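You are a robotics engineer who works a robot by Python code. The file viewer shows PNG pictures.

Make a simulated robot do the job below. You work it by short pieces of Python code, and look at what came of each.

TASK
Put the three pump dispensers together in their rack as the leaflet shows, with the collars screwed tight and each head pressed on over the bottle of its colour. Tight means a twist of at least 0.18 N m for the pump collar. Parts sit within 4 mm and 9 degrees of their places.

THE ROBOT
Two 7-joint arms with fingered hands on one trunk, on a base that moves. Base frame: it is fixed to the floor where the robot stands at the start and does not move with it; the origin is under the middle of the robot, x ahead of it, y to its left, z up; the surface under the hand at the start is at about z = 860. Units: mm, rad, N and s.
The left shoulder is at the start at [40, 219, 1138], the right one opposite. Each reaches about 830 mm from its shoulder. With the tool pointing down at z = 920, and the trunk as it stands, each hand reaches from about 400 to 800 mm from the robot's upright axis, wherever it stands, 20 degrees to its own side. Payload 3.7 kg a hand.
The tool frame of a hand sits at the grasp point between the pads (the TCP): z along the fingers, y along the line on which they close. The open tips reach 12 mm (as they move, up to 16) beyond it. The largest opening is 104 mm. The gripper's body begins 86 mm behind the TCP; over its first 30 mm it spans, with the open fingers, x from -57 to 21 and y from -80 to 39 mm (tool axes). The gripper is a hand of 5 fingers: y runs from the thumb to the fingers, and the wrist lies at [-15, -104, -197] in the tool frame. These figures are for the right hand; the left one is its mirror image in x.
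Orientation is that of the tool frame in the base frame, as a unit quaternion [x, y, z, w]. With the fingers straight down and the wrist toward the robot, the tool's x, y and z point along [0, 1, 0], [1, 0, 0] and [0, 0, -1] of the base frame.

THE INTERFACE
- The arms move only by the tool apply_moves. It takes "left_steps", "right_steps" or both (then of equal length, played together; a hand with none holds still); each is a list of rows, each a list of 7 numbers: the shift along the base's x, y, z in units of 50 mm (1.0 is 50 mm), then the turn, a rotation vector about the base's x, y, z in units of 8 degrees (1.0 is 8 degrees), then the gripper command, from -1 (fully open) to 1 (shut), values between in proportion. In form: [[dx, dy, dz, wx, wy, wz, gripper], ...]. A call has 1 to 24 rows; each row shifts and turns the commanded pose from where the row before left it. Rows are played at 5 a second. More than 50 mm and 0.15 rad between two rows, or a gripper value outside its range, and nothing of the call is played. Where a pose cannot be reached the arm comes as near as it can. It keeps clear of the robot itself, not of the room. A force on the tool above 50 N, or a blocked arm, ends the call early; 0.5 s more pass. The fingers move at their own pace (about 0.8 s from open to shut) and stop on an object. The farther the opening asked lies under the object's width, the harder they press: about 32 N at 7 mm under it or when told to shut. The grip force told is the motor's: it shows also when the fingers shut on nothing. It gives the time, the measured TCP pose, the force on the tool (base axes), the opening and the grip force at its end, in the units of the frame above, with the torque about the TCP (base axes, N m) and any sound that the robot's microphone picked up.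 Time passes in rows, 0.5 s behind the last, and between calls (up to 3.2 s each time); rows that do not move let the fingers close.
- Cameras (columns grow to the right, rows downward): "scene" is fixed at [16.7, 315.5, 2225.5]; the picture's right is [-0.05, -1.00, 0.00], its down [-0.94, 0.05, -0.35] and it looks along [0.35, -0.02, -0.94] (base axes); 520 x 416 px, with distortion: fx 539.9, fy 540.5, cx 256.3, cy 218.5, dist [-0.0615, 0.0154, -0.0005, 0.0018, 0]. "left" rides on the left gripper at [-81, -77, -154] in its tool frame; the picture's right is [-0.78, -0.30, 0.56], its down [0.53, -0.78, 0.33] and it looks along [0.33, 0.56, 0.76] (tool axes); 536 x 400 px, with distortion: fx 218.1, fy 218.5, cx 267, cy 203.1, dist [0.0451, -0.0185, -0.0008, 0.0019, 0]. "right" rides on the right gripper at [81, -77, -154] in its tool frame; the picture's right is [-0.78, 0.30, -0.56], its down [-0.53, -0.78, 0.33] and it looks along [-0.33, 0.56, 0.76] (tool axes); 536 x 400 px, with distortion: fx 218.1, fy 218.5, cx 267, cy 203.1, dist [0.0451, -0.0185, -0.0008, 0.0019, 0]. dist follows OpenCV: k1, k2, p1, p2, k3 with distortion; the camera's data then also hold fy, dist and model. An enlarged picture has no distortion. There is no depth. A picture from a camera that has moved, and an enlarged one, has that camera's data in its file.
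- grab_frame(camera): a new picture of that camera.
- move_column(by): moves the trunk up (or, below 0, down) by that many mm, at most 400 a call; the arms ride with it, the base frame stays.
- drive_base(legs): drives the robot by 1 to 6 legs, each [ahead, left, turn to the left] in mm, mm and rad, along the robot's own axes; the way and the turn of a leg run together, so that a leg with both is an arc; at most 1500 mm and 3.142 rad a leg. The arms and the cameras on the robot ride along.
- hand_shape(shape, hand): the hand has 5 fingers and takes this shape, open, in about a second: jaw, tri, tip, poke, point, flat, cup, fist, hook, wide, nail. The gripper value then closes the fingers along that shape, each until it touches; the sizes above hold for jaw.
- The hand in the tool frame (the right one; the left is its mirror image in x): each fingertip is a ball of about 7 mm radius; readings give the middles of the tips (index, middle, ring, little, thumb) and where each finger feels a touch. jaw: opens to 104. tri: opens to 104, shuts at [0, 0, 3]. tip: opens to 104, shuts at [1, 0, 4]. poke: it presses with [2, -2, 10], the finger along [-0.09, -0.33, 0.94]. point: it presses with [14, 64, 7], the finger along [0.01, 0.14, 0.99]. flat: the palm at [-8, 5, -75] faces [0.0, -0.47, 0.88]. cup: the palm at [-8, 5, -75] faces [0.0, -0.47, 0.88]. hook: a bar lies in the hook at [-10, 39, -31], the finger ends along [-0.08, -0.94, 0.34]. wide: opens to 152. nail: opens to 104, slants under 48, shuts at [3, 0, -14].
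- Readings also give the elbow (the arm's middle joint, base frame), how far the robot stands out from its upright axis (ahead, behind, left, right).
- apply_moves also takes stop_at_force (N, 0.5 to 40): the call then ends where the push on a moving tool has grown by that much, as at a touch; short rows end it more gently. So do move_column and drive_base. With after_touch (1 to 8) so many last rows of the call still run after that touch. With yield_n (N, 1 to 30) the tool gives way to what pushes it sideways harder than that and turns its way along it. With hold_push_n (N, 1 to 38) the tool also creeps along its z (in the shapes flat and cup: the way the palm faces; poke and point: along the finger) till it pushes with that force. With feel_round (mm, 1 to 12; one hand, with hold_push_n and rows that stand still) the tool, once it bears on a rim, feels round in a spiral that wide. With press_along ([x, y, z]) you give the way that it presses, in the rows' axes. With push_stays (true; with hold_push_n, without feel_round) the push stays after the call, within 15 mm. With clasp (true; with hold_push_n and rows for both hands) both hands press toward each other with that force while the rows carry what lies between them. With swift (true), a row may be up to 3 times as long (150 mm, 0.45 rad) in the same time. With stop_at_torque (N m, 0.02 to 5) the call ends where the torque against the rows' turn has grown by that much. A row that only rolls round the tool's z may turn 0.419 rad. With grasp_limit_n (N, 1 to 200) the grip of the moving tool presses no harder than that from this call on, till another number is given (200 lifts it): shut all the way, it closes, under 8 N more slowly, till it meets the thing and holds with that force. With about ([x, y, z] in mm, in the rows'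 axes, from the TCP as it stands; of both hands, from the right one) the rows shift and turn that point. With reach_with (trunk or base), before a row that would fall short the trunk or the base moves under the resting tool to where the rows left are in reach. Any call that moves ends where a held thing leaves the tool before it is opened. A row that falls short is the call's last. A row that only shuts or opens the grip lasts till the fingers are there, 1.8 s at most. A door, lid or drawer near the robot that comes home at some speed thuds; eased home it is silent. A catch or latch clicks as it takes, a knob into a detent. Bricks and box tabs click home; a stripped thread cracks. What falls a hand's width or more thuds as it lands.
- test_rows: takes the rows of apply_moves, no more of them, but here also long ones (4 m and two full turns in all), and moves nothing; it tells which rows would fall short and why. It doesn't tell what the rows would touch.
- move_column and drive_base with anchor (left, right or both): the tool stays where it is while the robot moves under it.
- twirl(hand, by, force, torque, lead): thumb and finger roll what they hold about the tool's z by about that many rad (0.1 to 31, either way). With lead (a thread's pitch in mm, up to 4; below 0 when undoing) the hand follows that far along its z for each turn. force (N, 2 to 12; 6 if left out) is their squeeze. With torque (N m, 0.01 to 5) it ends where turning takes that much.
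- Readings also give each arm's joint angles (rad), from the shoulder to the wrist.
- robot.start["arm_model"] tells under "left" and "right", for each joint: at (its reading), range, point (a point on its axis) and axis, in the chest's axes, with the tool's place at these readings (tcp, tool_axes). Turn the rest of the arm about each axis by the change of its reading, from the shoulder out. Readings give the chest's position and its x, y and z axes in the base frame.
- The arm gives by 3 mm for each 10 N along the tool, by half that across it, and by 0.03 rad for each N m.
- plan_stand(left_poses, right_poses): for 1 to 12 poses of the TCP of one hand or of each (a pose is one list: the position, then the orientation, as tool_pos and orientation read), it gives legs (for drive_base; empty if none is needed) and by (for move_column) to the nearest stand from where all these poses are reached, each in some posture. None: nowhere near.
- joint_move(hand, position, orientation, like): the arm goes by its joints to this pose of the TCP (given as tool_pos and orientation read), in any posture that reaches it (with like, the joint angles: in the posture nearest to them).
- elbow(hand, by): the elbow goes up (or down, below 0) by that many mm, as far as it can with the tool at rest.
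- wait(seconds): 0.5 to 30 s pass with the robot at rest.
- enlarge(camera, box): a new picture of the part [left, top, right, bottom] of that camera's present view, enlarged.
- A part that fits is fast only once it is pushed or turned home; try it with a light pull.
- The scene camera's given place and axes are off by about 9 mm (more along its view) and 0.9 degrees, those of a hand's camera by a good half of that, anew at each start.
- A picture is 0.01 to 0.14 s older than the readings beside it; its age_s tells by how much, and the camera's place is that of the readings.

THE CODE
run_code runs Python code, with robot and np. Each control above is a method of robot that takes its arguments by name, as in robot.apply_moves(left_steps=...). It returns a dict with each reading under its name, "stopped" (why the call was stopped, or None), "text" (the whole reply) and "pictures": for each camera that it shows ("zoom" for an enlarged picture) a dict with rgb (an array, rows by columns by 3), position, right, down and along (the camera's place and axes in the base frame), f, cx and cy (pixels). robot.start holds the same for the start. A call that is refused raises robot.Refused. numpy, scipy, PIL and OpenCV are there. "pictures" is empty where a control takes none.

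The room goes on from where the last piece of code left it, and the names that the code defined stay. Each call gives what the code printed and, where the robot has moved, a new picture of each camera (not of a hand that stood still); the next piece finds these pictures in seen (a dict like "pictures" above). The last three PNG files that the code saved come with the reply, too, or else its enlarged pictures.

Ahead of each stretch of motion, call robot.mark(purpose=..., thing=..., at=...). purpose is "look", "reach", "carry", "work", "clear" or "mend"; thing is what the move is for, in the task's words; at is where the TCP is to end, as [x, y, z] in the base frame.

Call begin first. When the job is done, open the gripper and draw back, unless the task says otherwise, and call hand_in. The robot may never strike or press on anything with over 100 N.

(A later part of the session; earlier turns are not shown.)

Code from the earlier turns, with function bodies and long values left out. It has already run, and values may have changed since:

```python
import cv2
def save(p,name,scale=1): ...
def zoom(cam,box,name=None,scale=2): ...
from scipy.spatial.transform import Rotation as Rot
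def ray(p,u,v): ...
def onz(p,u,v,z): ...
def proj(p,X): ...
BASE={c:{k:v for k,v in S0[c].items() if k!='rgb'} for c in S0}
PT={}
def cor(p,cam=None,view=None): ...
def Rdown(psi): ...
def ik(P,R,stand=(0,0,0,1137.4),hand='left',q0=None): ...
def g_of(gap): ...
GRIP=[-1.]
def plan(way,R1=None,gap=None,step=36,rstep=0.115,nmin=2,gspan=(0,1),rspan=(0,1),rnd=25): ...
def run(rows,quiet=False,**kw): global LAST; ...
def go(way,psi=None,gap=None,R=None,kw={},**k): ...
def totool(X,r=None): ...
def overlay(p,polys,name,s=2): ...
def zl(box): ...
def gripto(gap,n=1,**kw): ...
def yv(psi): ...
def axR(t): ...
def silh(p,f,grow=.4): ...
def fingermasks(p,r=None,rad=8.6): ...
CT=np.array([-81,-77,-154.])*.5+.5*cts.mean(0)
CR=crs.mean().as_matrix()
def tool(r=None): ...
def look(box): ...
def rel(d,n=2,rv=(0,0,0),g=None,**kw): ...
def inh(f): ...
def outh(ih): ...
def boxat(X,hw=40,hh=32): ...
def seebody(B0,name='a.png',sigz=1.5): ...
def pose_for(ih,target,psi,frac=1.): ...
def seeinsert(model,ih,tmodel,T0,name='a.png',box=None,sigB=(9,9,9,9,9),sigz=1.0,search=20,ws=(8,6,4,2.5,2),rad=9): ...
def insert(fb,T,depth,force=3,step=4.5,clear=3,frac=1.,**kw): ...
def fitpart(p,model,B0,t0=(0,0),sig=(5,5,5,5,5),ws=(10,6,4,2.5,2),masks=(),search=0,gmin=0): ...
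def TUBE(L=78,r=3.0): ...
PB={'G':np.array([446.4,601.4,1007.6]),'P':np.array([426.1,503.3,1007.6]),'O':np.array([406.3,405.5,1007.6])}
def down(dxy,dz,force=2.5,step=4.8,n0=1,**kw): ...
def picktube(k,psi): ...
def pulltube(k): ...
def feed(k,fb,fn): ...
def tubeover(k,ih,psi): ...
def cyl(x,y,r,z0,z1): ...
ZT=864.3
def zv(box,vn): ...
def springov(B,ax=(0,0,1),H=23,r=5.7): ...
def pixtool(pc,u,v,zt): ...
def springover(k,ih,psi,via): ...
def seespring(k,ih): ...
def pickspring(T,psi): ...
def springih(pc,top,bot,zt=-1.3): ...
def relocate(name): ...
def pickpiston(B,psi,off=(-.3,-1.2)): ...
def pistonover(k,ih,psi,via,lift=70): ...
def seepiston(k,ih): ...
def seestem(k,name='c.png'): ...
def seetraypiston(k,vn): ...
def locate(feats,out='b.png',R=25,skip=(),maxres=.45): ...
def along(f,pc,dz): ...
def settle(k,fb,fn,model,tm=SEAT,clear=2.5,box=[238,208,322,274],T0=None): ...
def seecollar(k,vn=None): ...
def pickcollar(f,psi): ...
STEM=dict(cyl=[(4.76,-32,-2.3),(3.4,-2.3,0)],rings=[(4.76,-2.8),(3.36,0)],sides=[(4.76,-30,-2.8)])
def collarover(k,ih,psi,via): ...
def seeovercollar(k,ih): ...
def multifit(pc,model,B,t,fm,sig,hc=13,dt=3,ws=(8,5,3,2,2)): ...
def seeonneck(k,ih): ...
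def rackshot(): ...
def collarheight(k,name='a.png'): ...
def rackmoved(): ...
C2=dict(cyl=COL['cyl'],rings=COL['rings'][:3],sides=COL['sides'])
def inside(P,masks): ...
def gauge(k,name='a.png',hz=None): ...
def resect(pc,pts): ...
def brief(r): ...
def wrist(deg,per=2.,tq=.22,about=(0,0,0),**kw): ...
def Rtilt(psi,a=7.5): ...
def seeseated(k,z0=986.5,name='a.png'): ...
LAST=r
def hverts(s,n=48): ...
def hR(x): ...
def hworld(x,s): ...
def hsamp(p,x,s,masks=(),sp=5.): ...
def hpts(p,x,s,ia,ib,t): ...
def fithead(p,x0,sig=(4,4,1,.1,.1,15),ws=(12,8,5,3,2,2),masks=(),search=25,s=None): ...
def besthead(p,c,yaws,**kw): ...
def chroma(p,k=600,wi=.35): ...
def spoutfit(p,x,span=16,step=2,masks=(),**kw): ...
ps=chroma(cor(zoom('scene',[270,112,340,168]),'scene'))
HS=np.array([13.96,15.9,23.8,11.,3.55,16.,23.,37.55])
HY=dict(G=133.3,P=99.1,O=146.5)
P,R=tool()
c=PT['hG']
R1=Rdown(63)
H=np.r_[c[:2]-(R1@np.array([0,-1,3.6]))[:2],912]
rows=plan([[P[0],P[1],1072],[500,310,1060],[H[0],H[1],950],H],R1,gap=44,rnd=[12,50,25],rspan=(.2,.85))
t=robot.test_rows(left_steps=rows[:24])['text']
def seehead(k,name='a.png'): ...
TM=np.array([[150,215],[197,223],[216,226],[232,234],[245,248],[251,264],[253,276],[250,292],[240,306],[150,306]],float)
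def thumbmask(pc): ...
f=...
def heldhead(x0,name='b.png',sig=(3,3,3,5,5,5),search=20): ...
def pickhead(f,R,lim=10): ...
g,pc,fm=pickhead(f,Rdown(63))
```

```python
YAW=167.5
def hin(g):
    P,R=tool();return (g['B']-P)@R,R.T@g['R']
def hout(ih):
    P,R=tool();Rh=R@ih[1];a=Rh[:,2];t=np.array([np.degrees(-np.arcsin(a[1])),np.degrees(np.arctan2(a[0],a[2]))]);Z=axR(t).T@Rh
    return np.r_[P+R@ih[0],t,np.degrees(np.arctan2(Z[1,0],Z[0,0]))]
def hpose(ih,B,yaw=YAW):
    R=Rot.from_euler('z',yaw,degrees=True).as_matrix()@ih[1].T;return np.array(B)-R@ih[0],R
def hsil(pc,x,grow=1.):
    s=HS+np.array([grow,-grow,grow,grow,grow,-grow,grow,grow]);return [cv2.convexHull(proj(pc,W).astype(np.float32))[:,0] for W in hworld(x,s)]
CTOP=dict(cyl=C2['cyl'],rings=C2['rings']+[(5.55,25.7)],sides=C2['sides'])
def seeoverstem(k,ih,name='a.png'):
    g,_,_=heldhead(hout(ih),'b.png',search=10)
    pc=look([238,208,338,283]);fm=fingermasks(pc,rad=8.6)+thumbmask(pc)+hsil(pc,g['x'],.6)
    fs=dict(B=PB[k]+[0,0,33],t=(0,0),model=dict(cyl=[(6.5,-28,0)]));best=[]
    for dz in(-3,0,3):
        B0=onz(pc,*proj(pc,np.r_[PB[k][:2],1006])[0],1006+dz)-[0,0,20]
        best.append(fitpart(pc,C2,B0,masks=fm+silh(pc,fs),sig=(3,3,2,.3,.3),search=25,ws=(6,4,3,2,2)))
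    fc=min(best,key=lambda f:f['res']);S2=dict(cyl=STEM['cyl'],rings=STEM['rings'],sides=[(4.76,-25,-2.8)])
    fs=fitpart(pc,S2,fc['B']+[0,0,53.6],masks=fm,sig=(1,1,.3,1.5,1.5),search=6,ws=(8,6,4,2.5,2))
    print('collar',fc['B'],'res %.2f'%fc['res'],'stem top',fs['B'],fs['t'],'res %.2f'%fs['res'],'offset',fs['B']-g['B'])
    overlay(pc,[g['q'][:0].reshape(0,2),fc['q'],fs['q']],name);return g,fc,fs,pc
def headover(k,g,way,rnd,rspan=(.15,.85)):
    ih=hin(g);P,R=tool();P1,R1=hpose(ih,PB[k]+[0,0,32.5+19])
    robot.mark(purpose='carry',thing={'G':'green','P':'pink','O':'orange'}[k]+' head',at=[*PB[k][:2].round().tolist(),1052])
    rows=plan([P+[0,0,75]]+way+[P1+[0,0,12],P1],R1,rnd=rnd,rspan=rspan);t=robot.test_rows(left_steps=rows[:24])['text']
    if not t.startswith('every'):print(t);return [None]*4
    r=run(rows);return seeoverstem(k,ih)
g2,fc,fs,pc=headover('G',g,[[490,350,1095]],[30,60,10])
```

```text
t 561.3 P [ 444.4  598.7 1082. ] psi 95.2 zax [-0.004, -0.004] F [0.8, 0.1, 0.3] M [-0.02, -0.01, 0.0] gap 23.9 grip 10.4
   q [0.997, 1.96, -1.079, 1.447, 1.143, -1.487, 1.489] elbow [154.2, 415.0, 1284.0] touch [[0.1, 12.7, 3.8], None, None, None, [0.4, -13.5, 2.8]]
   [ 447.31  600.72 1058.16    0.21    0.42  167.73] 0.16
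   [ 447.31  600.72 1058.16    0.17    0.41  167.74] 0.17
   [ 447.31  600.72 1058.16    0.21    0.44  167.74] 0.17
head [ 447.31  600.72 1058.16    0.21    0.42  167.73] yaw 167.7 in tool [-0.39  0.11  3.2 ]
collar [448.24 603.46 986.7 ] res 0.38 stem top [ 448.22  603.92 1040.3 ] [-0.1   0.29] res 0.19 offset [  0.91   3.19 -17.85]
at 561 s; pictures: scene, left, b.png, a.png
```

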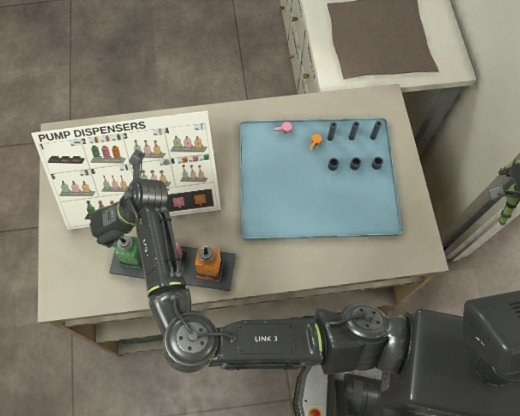

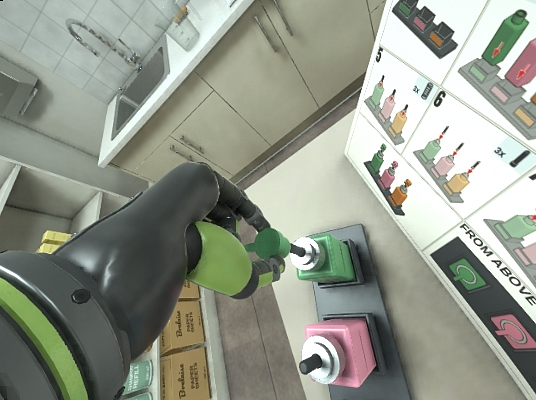

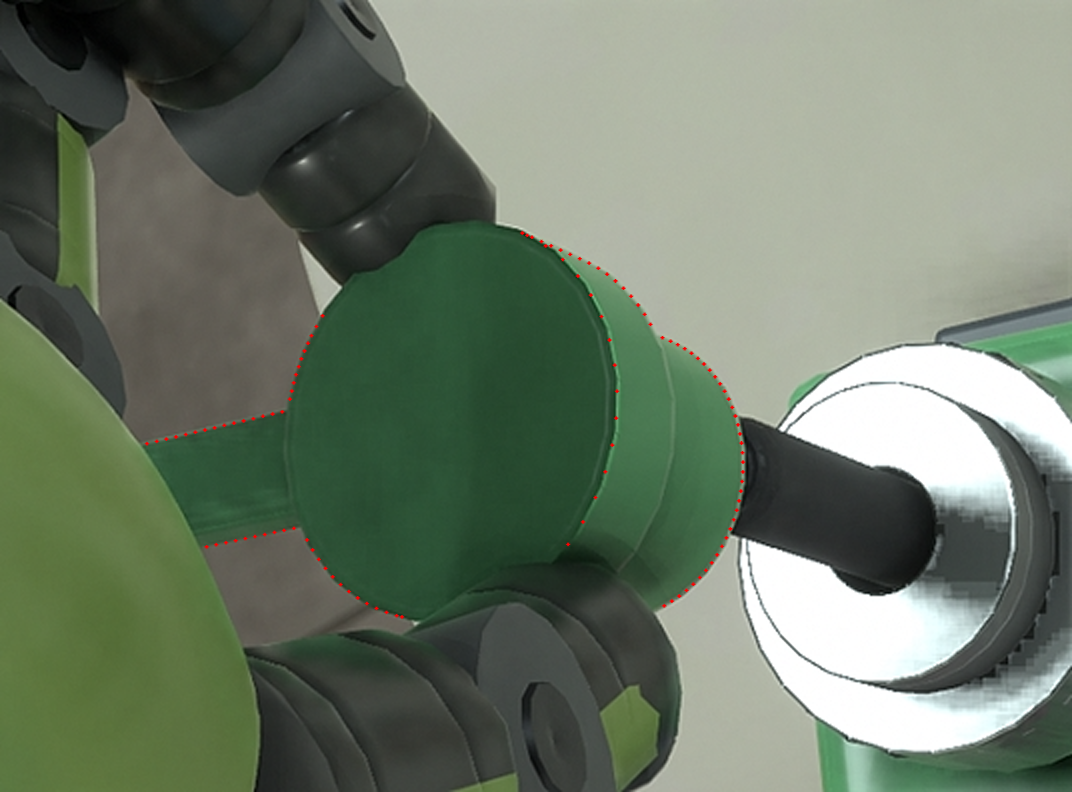

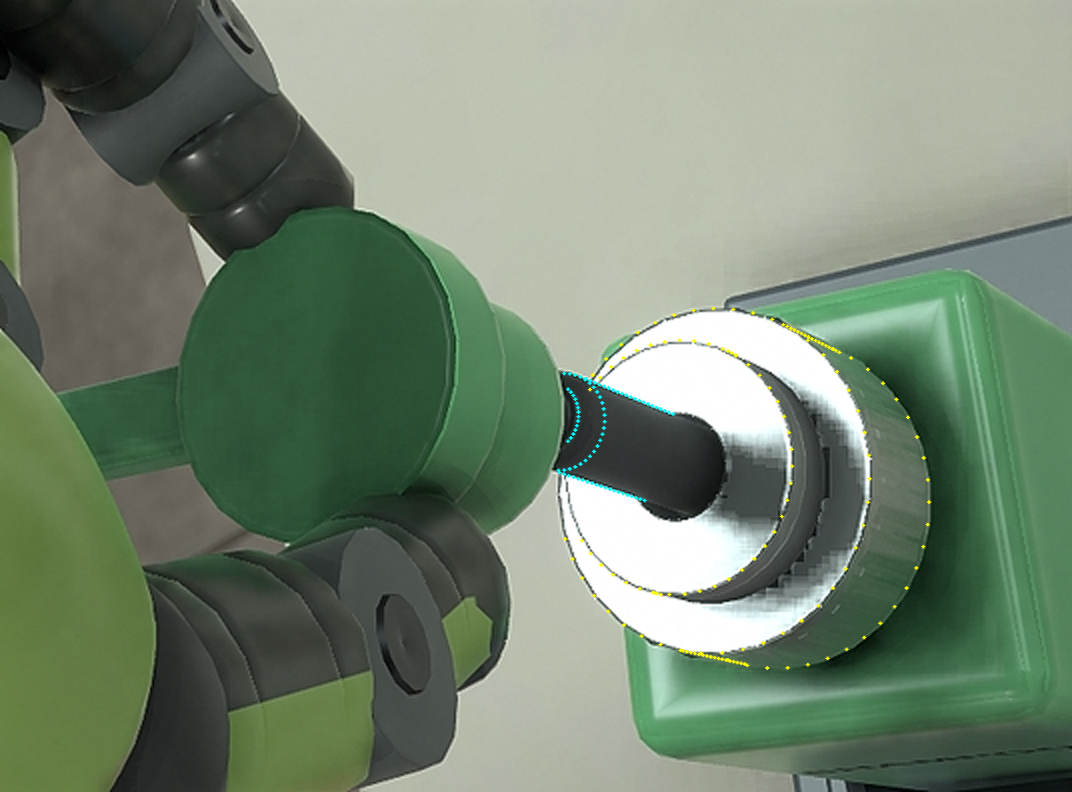

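```python
ih=hin(g2);P1,R1=hpose(ih,fs['B']+[0,0,3.5]);P,R=tool()
r=go([np.r_[P1[:2],P1[2]+5],P1],R=R1,step=5,rnd=3)
g2,fc,fs,pc=seeoverstem('G',ih)
```

```text
t 562.6 P [ 446.7  603.8 1067.1] psi 95.3 zax [0.008, -0.006] F [-0.2, 0.5, 0.3] M [0.0, 0.03, 0.02] gap 23.9 grip 10.0
   q [0.998, 1.953, -1.121, 1.436, 1.145, -1.44, 1.506] elbow [157.0, 417.5, 1279.8] touch [[-0.3, 12.8, 3.8], None, None, None, [-0.1, -14.5, 3.3]]
   [ 449.23  604.38 1043.42   -0.06   -0.16  167.71] 0.18
   [ 449.22  604.4  1043.42    0.     -0.13  167.71] 0.18
   [ 449.23  604.38 1043.43   -0.05   -0.14  167.71] 0.18
head [ 449.23  604.38 1043.42   -0.06   -0.16  167.71] yaw 167.7 in tool [-0.46  0.06  3.06]
collar [446.83 603.76 982.37] res 0.47 stem top [ 447.1   604.02 1035.97] [ 0.07 -0.11] res 0.13 offset [-2.13 -0.36 -7.45]
at 563 s; pictures: scene, left, b.png, a.png
```

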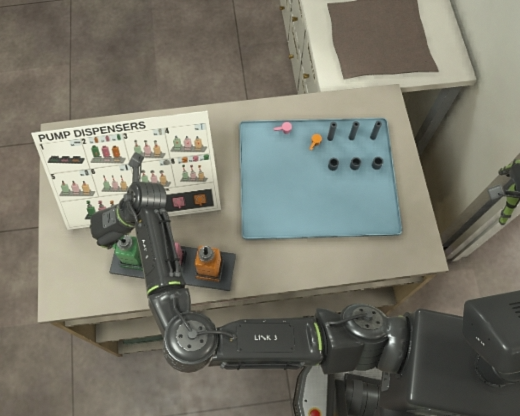

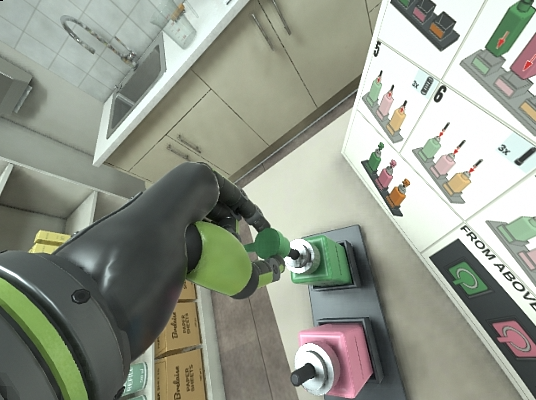

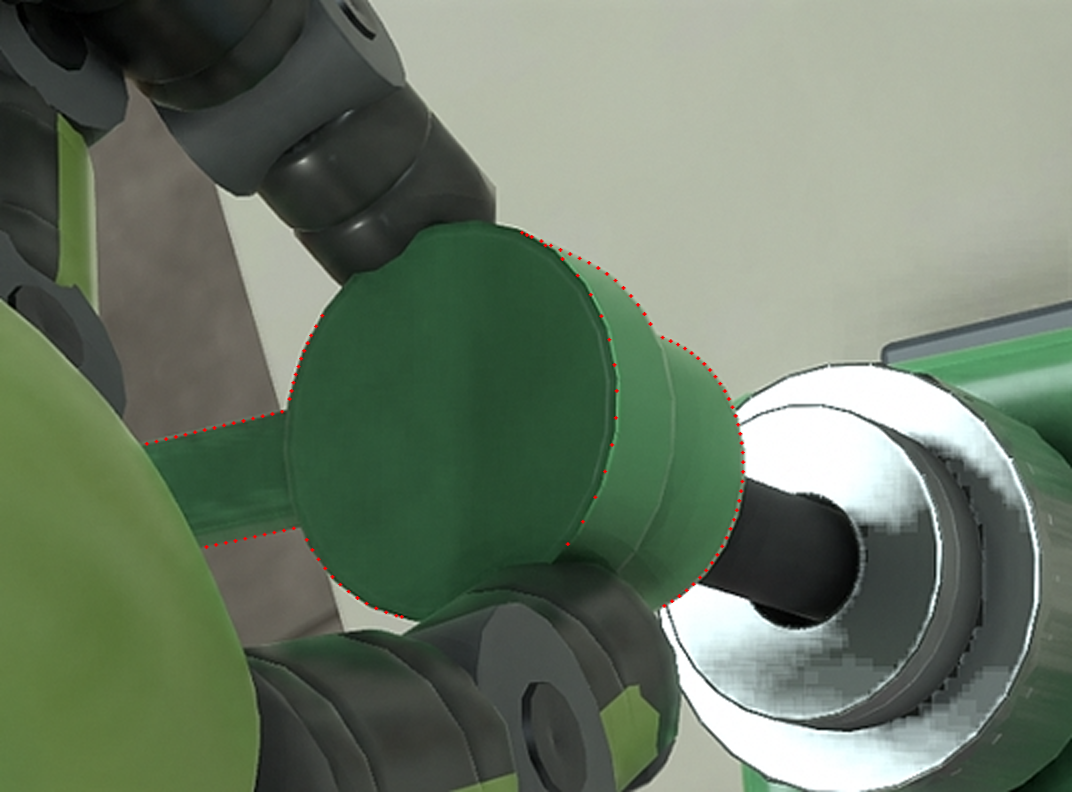

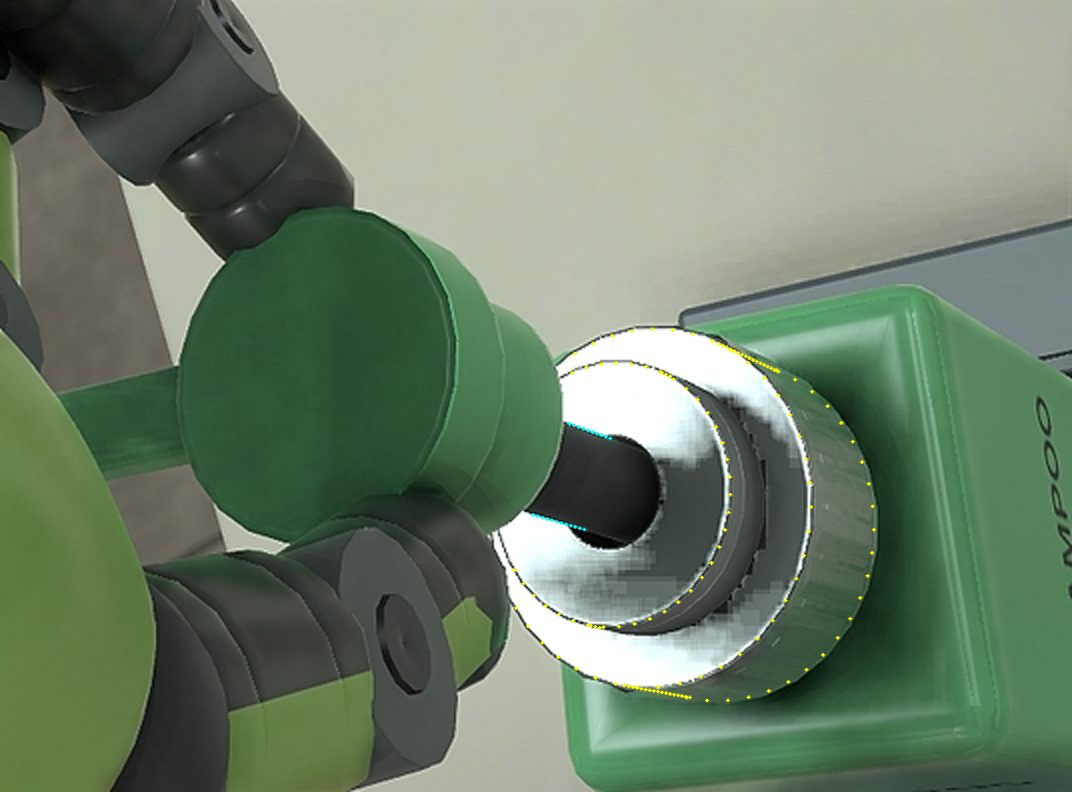

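```python
robot.mark(purpose='work',thing='green head',at=[448,603,1040])
rows=[[-.9/50,-1.3/50,-1/50,0,0,0,GRIP[0]]]+[[0,0,-3.5/50,0,0,0,GRIP[0]]]*4
r=run(rows,stop_at_force=5)
g2,fc,fs,pc=seeoverstem('G',ih)
```

```text
t 564.1 P [ 446.   603.2 1054. ] psi 95.2 zax [0.008, -0.006] F [-0.8, 0.4, 3.5] M [-0.01, 0.02, 0.02] gap 23.9 grip 10.0
   q [0.998, 1.955, -1.166, 1.449, 1.147, -1.403, 1.534] elbow [156.8, 415.3, 1280.0] touch [[0.6, 14.3, 3.6], None, None, None, [-0.6, -12.8, 2.4]]
   [ 448.58  602.88 1031.72   -1.03    0.16  167.56] 0.19
   [ 448.58  602.87 1031.72   -1.07    0.15  167.56] 0.20
   [ 448.57  602.87 1031.73   -1.07    0.18  167.57] 0.20
head [ 448.58  602.88 1031.72   -1.03    0.16  167.56] yaw 167.6 in tool [-0.37  1.04  2.77]
code60:15: RuntimeWarning: Mean of empty slice.
  S=(S**.25).mean(0);i=np.unravel_index(S.argmax(),S.shape);c=L.mean(0)@axR(x[3:]).T+x[:3]
numpy/_core/_methods.py:136: RuntimeWarning: invalid value encountered in divide
  ret = um.true_divide(
numpy/_core/fromnumeric.py:3860: RuntimeWarning: Mean of empty slice.
  return _methods._mean(a, axis=axis, dtype=dtype,
numpy/_core/_methods.py:144: RuntimeWarning: invalid value encountered in divide
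  ret = ret.dtype.type(ret / rcount)
Traceback (most recent call last):
  File "code158", line 4, in <module>
    g2,fc,fs,pc=seeoverstem('G',ih)
                ~~~~~~~~~~~^^^^^^^^
  File "code156", line 20, in seeoverstem
    fs=fitpart(pc,S2,fc['B']+[0,0,53.6],masks=fm,sig=(1,1,.3,1.5,1.5),search=6,ws=(8,6,4,2.5,2))
  File "code60", line 22, in fitpart
    x=least_squares(f,x,x_scale='jac').x
      ~~~~~~~~~~~~~^^^^^^^^^^^^^^^^^^^
ValueError: Initial guess is outside of provided bounds
at 564 s; pictures: scene, left, b.png
```

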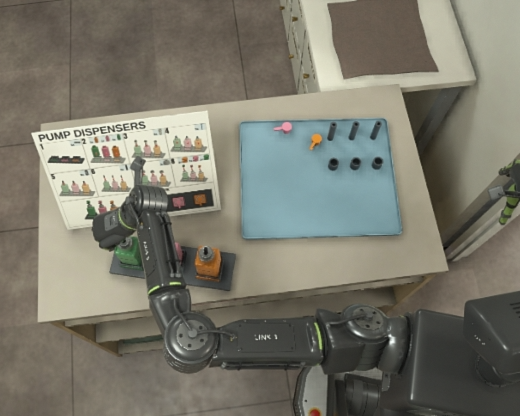

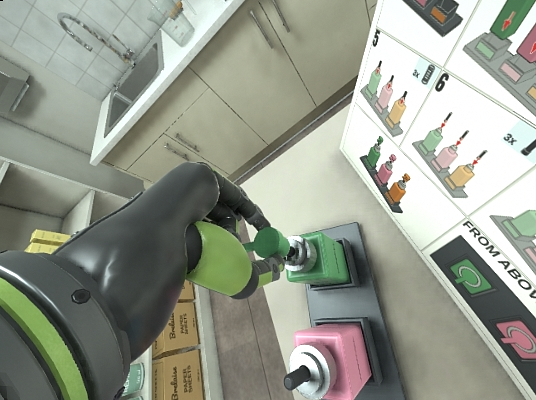

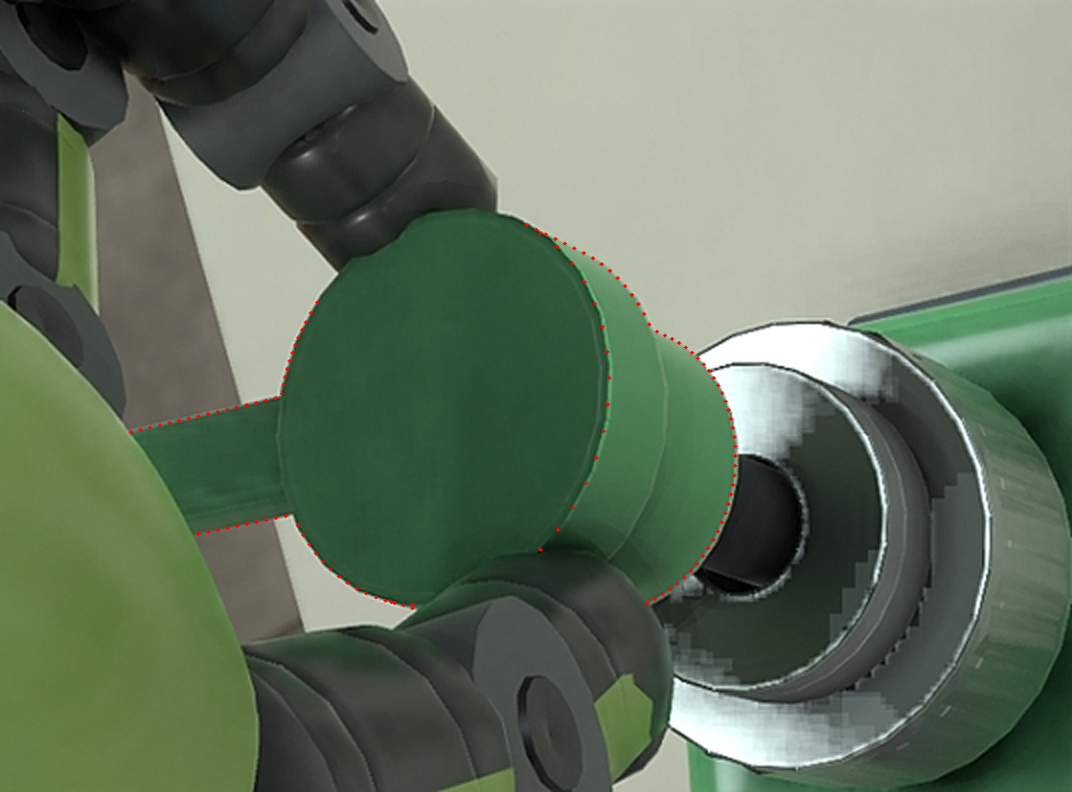

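```python
rows=[[0,0,-1/50,0,0,0,1.]]+[[0,0,-3/50,0,0,0,1.]]*7
r=run(rows,stop_at_force=12,grasp_limit_n=18);print(r['left_fingertips'])
g2,pc,fm=heldhead(hout(ih),'b.png',search=15)
```

```text
t 566.0 P [ 446.9  603.6 1047.8] psi 95.4 zax [0.014, 0.001] F [0.5, -1.5, 4.7] M [0.02, -0.02, 0.0] gap 22.0 grip 17.7
   q [0.995, 1.955, -1.187, 1.452, 1.143, -1.381, 1.557] elbow [156.8, 415.3, 1280.0] touch [[-0.3, 14.5, 3.7], None, None, None, [-1.3, -13.2, 2.8]]
    ['heard: snap', "stopped in row 7 (left hand): the force on the tool changed by as much as was asked; the commanded pose now lies on the row's line, as far along as the tool got"]
[[-0.1, 17.7, 4.2], [9.0, -1.6, -59.1], [24.7, -3.9, -65.4], [36.9, -4.9, -70.8], [-1.1, -17.9, 2.4]]
   [ 447.83  604.94 1024.56   -1.89    0.39  169.97] 0.21
   [ 447.83  604.95 1024.55   -1.86    0.38  169.96] 0.22
   [ 447.83  604.95 1024.57   -1.83    0.43  169.97] 0.22
head [ 447.83  604.94 1024.56   -1.89    0.39  169.97] yaw 170.0 in tool [-0.43  1.3   2.29]
at 566 s; pictures: scene, left, b.png
```

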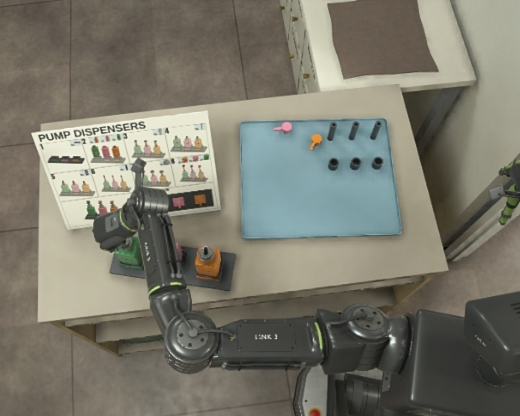

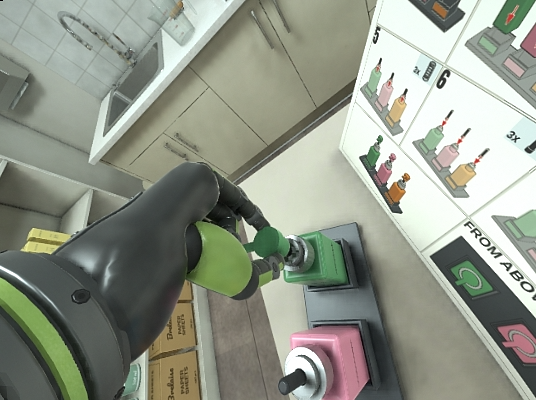

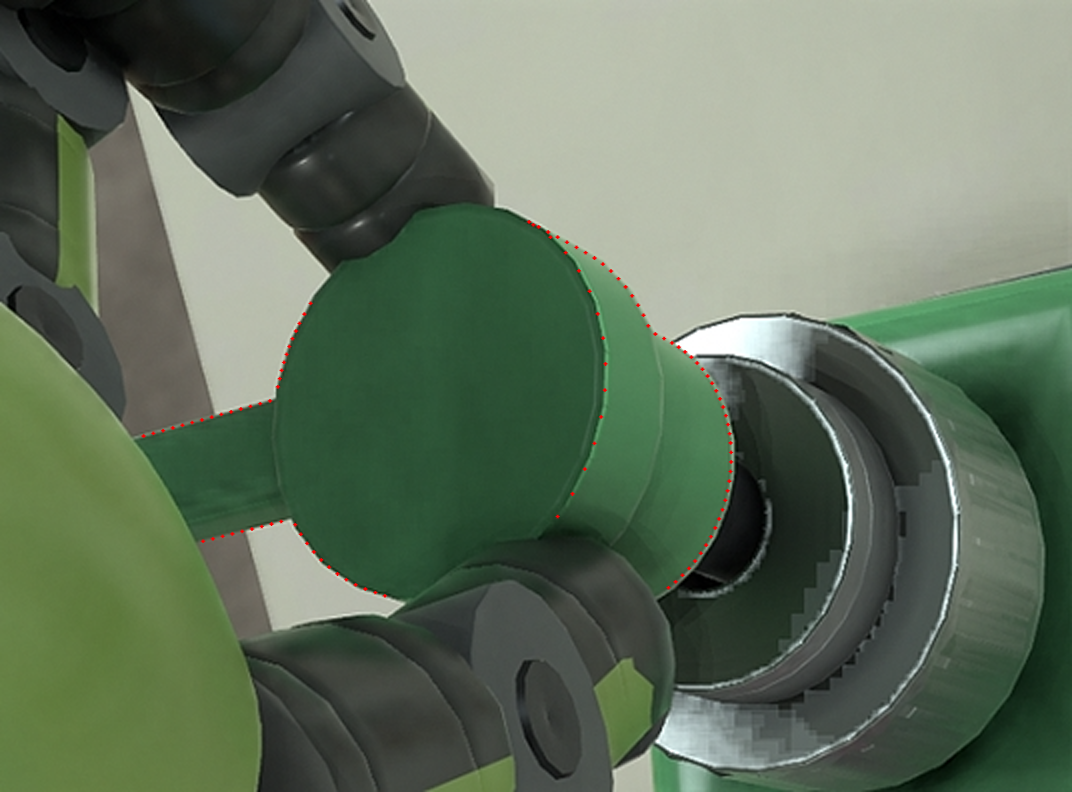

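```python
robot.mark(purpose='clear',thing='green head',at=[448,603,1085])
r=run([[0,-.5/50,2.5/50,0,0,-1/8,1.],[0,-.5/50,2/50,0,0,-1/8,g_of(26)],[0,0,0,0,0,0,g_of(44)]])
def seedone(k,name='a.png',yaw=168):
    pc=look([236,205,336,280]);fm=fingermasks(pc,rad=8.6)+thumbmask(pc);pq=chroma(pc)
    F=[fithead(pq,[*PB[k][:2],z,0,0,yaw],masks=fm,sig=(3,3,3,3,3,5),ws=(8,5,3,2,2),search=30) for z in(1026,1029,1032)];g=min(F,key=lambda f:f['res'])
    fm=fm+hsil(pc,g['x'],.6);fs=dict(B=g['B'],t=(0,0),model=dict(cyl=[(6.5,-17,0)]));best=[]
    for dz in(-3,0,3):
        B0=onz(pc,*proj(pc,np.r_[g['B'][:2],1006])[0],1006+dz)-[0,0,20]
        best.append(fitpart(pc,C2,B0,masks=fm+silh(pc,fs),sig=(3,3,2,.3,.3),search=20,ws=(6,4,3,2,2)))
    fc=min(best,key=lambda f:f['res']);o=pc['position'];d=fc['B']+[0,0,20]-o;s=(g['B'][:2]-o[:2])@d[:2]/(d[:2]@d[:2]);X=o+d*s
    print('head',g['x'],'res %.2f'%g['res'],'collar',fc['B'],'res %.2f'%fc['res'],'foot over collar top %.1f'%(g['B'][2]-X[2]-5.7))
    overlay(pc,[g['q'],fc['q']],name);return g,fc,pc
g3,fc,pc=seedone('G')
```

```text
t 567.7 P [ 445.4  601.9 1049.6] psi 93.1 zax [0.012, -0.008] F [-0.4, 0.4, 0.0] M [0.02, -0.02, 0.02] gap 42.3 grip 0.1
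   q [1.0, 1.969, -1.185, 1.466, 1.155, -1.365, 1.518] elbow [155.2, 415.0, 1280.2] touch None
head [ 447.05  602.69 1025.42   -0.71   -0.19  167.53] res 0.22 collar [445.8  603.98 981.43] res 0.47 foot over collar top 15.0
at 568 s; pictures: scene, left, a.png
```

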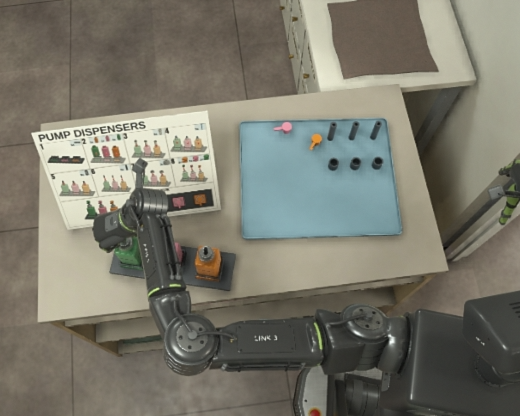

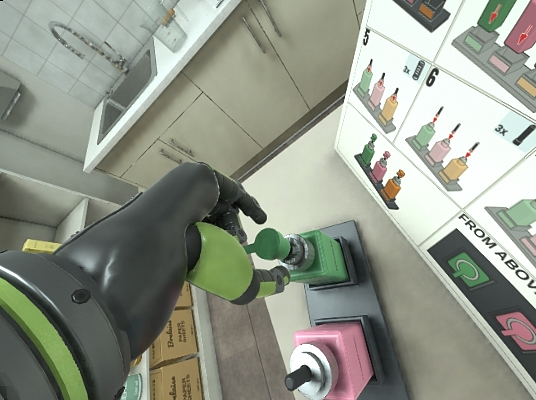

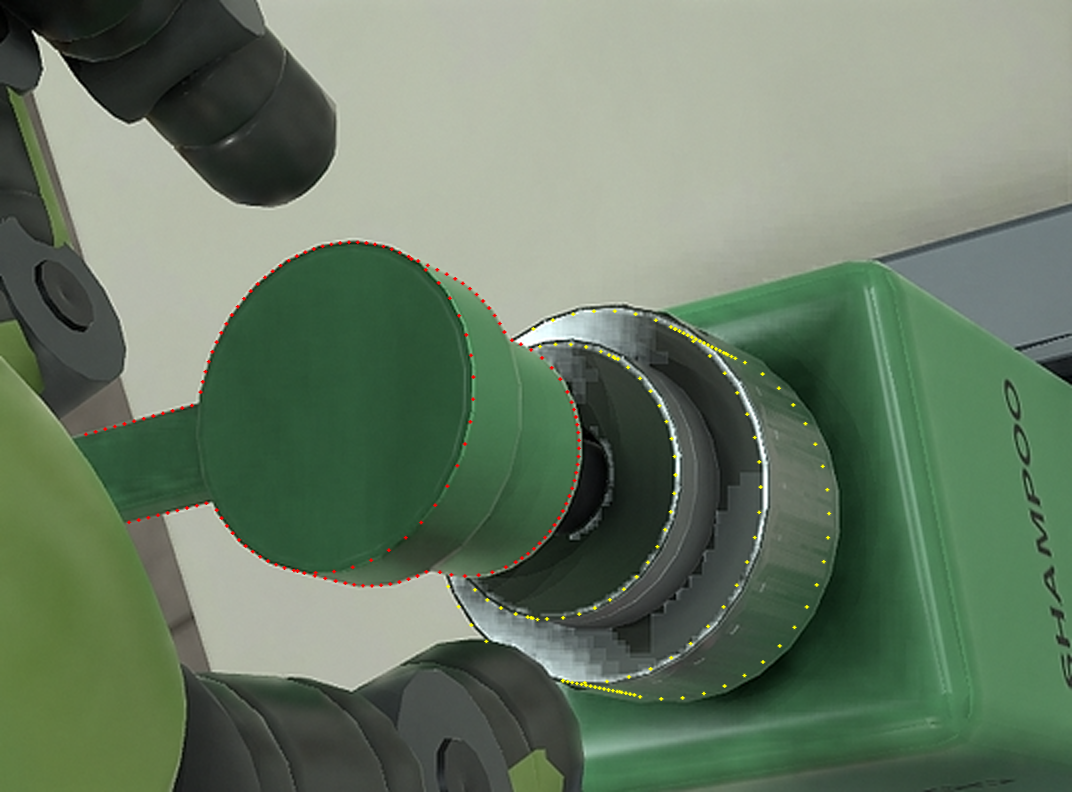

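```python
print('rim',onz(ps,250/2,123/2,872),onz(ps,250/2,123/2,876))
def reachhead(k,psi,way,rnd,gap=41):
    P,R=tool();c=PT['h'+k]
    robot.mark(purpose='reach',thing={'G':'green','P':'pink','O':'orange'}[k]+' head',at=[*c[:2].round().tolist(),888])
    R1=Rdown(psi);H=np.r_[c[:2]-(R1@np.array([0,-1,3.6]))[:2],912]
    rows=plan([[P[0],P[1],1094]]+way+[[H[0]-4,H[1]+2,965],H],R1,gap=gap,rnd=rnd,rspan=(.12,.88))
    t=robot.test_rows(left_steps=rows[:24])['text'];print(len(rows),t)
    if not t.startswith('every'):return None,None
    r=run(rows);return seehead(k)
f,pc=reachhead('P',27,[[510,320,1090]],[14,90,35])
p=zoom('scene',[105,222,245,300],'b.png')
```

```text
rim [839.91 173.19 872.  ] [837.5 173.6 876. ]
22 every row is in reach
left fingertips at the last pose, as now bent (base frame): [[836.0, 190.0, 908.0], [802.0, 183.0, 960.0], [792.0, 195.0, 969.0], [787.0, 206.0, 975.0], [783.0, 163.0, 909.0]]
t 572.6 P [810.5 178.3 912.1] psi 26.8 zax [-0.0, 0.007] F [0.4, 0.5, 0.8] M [-0.03, -0.01, 0.0] gap 39.8 grip 0.0
   q [1.091, 0.717, -0.944, 0.967, 0.593, -1.189, 0.946] elbow [426.4, 233.9, 1112.2] touch None
[809.58 176.46 863.61  -0.     0.    98.97] 0.182231451002902 in tool [-0.61 -1.14 27.51]
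at 573 s; pictures: scene, left, a.png, b.png
```

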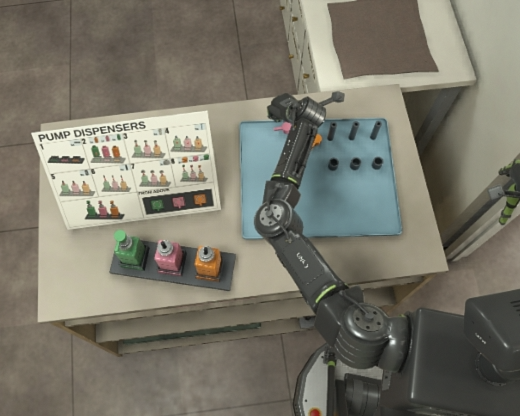

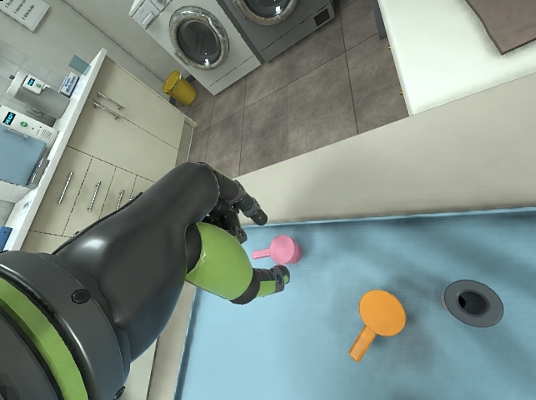

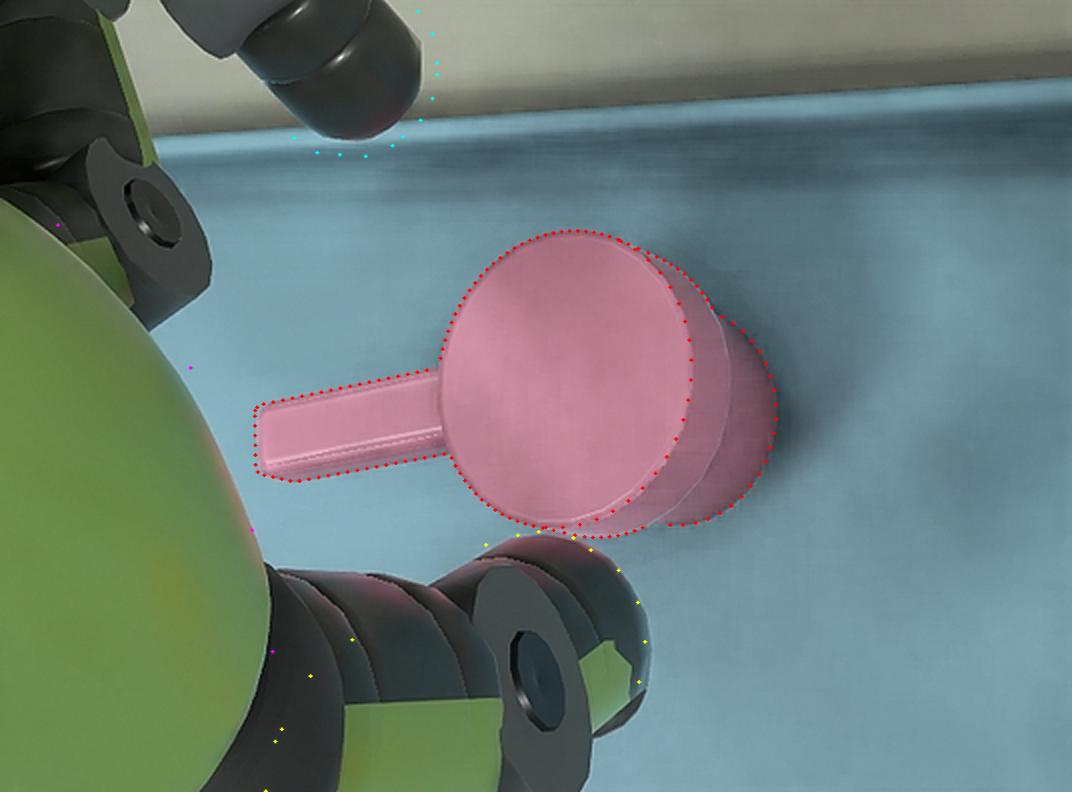

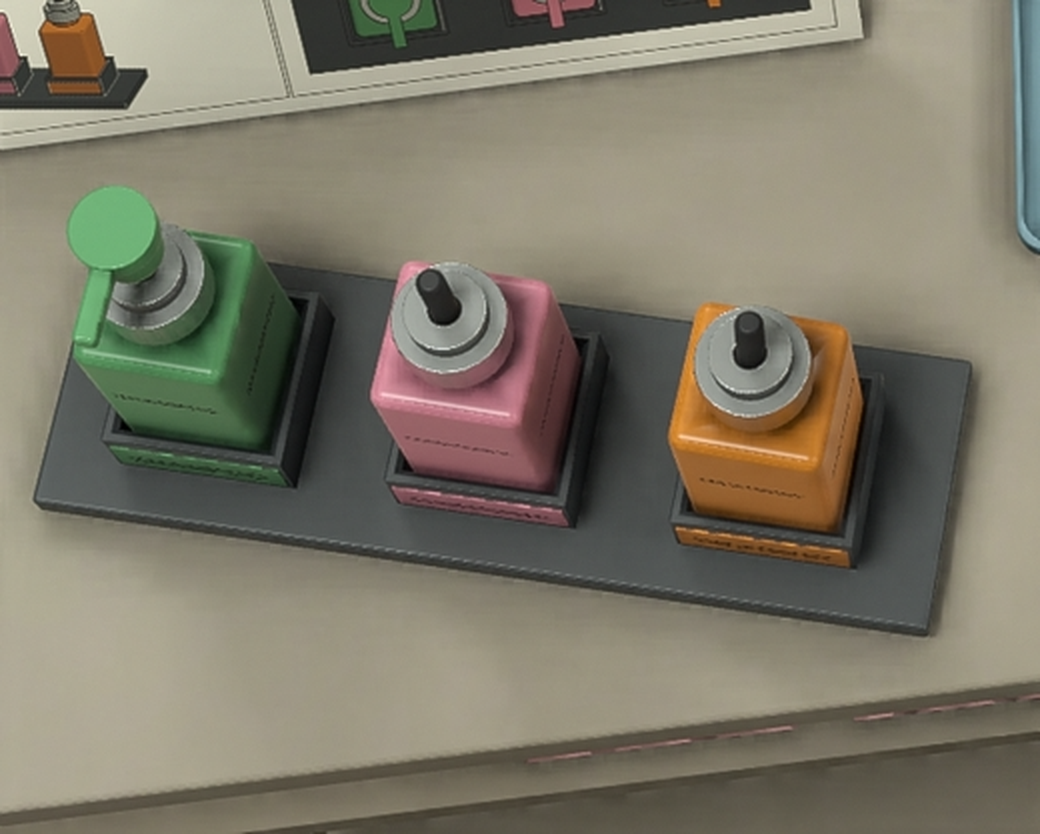

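```python
for z in(866,870,874,878,882):print(z,onz(pc,600/2,104/2,z)[:2],onz(pc,400/2,118/2,z)[:2],onz(ps,250/2,122/2,z)[:2],onz(ps,150/2,125/2,z)[:2])
```

```text
866 [842.76 186.34] [843.32 213.11] [843.74 172.57] [844.13 192.24]
870 [841.48 183.97] [842.03 210.21] [841.33 172.97] [841.72 192.59]
874 [840.2  181.59] [840.74 207.32] [838.93 173.38] [839.31 192.93]
878 [838.92 179.22] [839.45 204.42] [836.52 173.79] [836.9  193.28]
882 [837.64 176.85] [838.16 201.52] [834.11 174.19] [834.49 193.63]
at 573 s; pictures: none, as the robot has not moved
```

```python
pHO=chroma(cor(zl([335,280,435,370])));fO=fithead(pHO,[767,95.2,ZT,0,0,146.5],sig=(4,4,1.5,.1,.1,2),ws=(6,4,3,2));print('orange',fO['x'],fO['res'])
g,pc,fm=pickhead(f,Rdown(27))
```

```text
orange [766.31  94.91 863.6   -0.01   0.   146.69] 0.34457954449721495
t 573.7 P [810.5 176.5 887.9] psi 26.8 zax [0.0, 0.0] F [0.4, -0.1, -1.0] M [0.01, -0.02, 0.03] gap 39.8 grip 0.1
   q [1.058, 0.696, -0.942, 0.922, 0.585, -1.133, 0.955] elbow [426.2, 225.7, 1104.1] touch None
t 575.4 P [810.6 176.3 888.1] psi 26.8 zax [0.0, 0.0] F [-0.2, -0.1, 0.3] M [0.01, -0.02, 0.0] gap 22.0 grip 9.8
   q [1.058, 0.696, -0.942, 0.922, 0.585, -1.133, 0.955] elbow [426.2, 225.7, 1104.1] touch [[0.1, 13.2, 4.1], None, None, None, [-1.1, -14.0, 2.8]]
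[[-0.9, 16.9, 3.8], [8.4, -3.9, -55.0], [24.7, -7.1, -61.8], [36.2, -8.1, -67.9], [-0.3, -19.2, 3.3]]
   [809.57 177.18 864.78  -0.9    0.22 100.36] 0.14
   [809.56 177.17 864.8   -0.86   0.23 100.37] 0.14
   [809.57 177.17 864.83  -0.75   0.16 100.36] 0.15
head [809.57 177.18 864.78  -0.9    0.22 100.36] yaw 100.4 in tool [0.95 0.01 2.94]
at 575 s; pictures: scene, left, b.png
```

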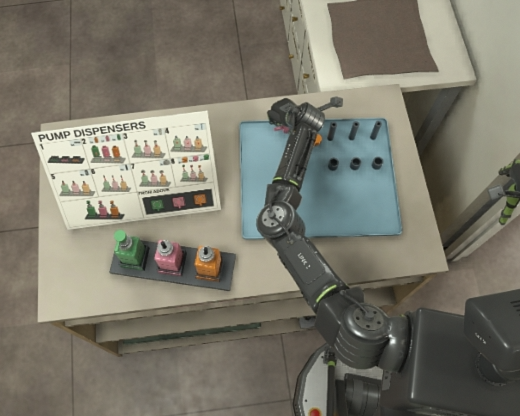

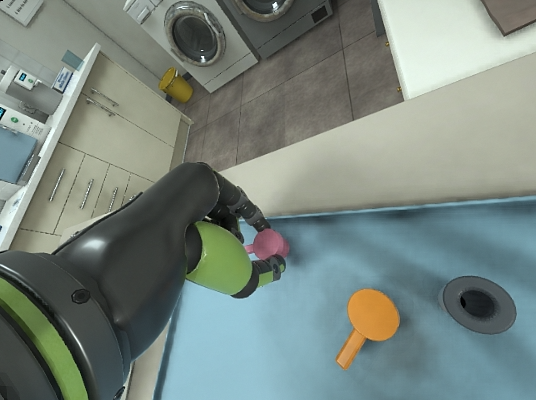

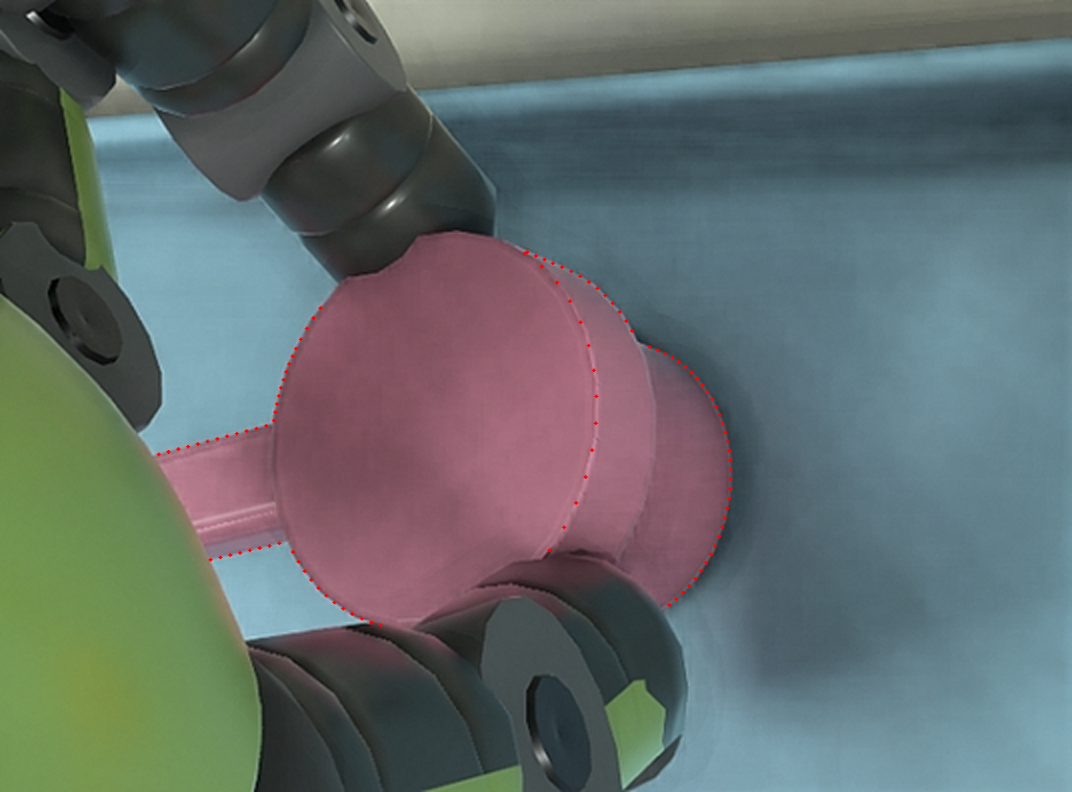

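```python
def seeoverstem(k,ih,name='a.png'):
    g,_,_=heldhead(hout(ih),'b.png',search=10)
    pc=look([238,208,338,283]);fm=fingermasks(pc,rad=8.6)+thumbmask(pc)+hsil(pc,g['x'],.6)
    fs=dict(B=PB[k]+[0,0,33],t=(0,0),model=dict(cyl=[(6.5,-28,0)]))
    fc=fitpart(pc,C2,np.r_[PB[k][:2],986.3],masks=fm+silh(pc,fs),sig=(3,3,.1,.3,.3),search=30,ws=(6,4,3,2,2))
    S2=dict(cyl=STEM['cyl'],rings=STEM['rings'],sides=[(4.76,-25,-2.8)])
    try:fs=fitpart(pc,S2,fc['B']+[0,0,53.8],masks=fm,sig=(1,1,.2,1.5,1.5),search=6,ws=(8,6,4,2.5,2))
    except Exception:fs=dict(B=fc['B']+[0,0,53.8],t=0,res=9,q=fc['q'][:0])
    print('collar',fc['B'],'res %.2f'%fc['res'],'stem top',fs['B'],fs['t'],'res %.2f'%fs['res'],'offset',fs['B']-g['B'])
    overlay(pc,[g['q'][:0].reshape(0,2),fc['q'],fs['q']],name);return g,fc,fs,pc
g2,fc,fs,pc=headover('P',g,[[520,300,1085]],[35,90,10])
```

```text
t 580.8 P [ 428.1  501.7 1081.4] psi 94.1 zax [-0.012, 0.01] F [0.3, 0.7, -0.1] M [0.02, -0.02, 0.02] gap 22.0 grip 10.3
   q [0.894, 2.093, -1.012, 1.866, 1.222, -1.576, 1.785] elbow [128.0, 400.6, 1314.7] touch [[0.5, 13.2, 3.1], None, None, None, [-1.1, -14.0, 2.9]]
   [ 427.5   502.04 1059.38   -0.2    -0.34  167.88] 0.18
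   [ 427.5   502.04 1059.38   -0.21   -0.36  167.87] 0.18
   [ 427.5   502.04 1059.38   -0.21   -0.37  167.87] 0.19
head [ 427.5   502.04 1059.38   -0.2    -0.34  167.88] yaw 167.9 in tool [0.93 0.16 3.16]
collar [427.67 504.58 986.3 ] res 0.40 stem top [ 427.8   504.94 1040.1 ] [-0.3   0.23] res 0.12 offset [  0.3    2.9  -19.29]
at 581 s; pictures: scene, left, b.png, a.png
```

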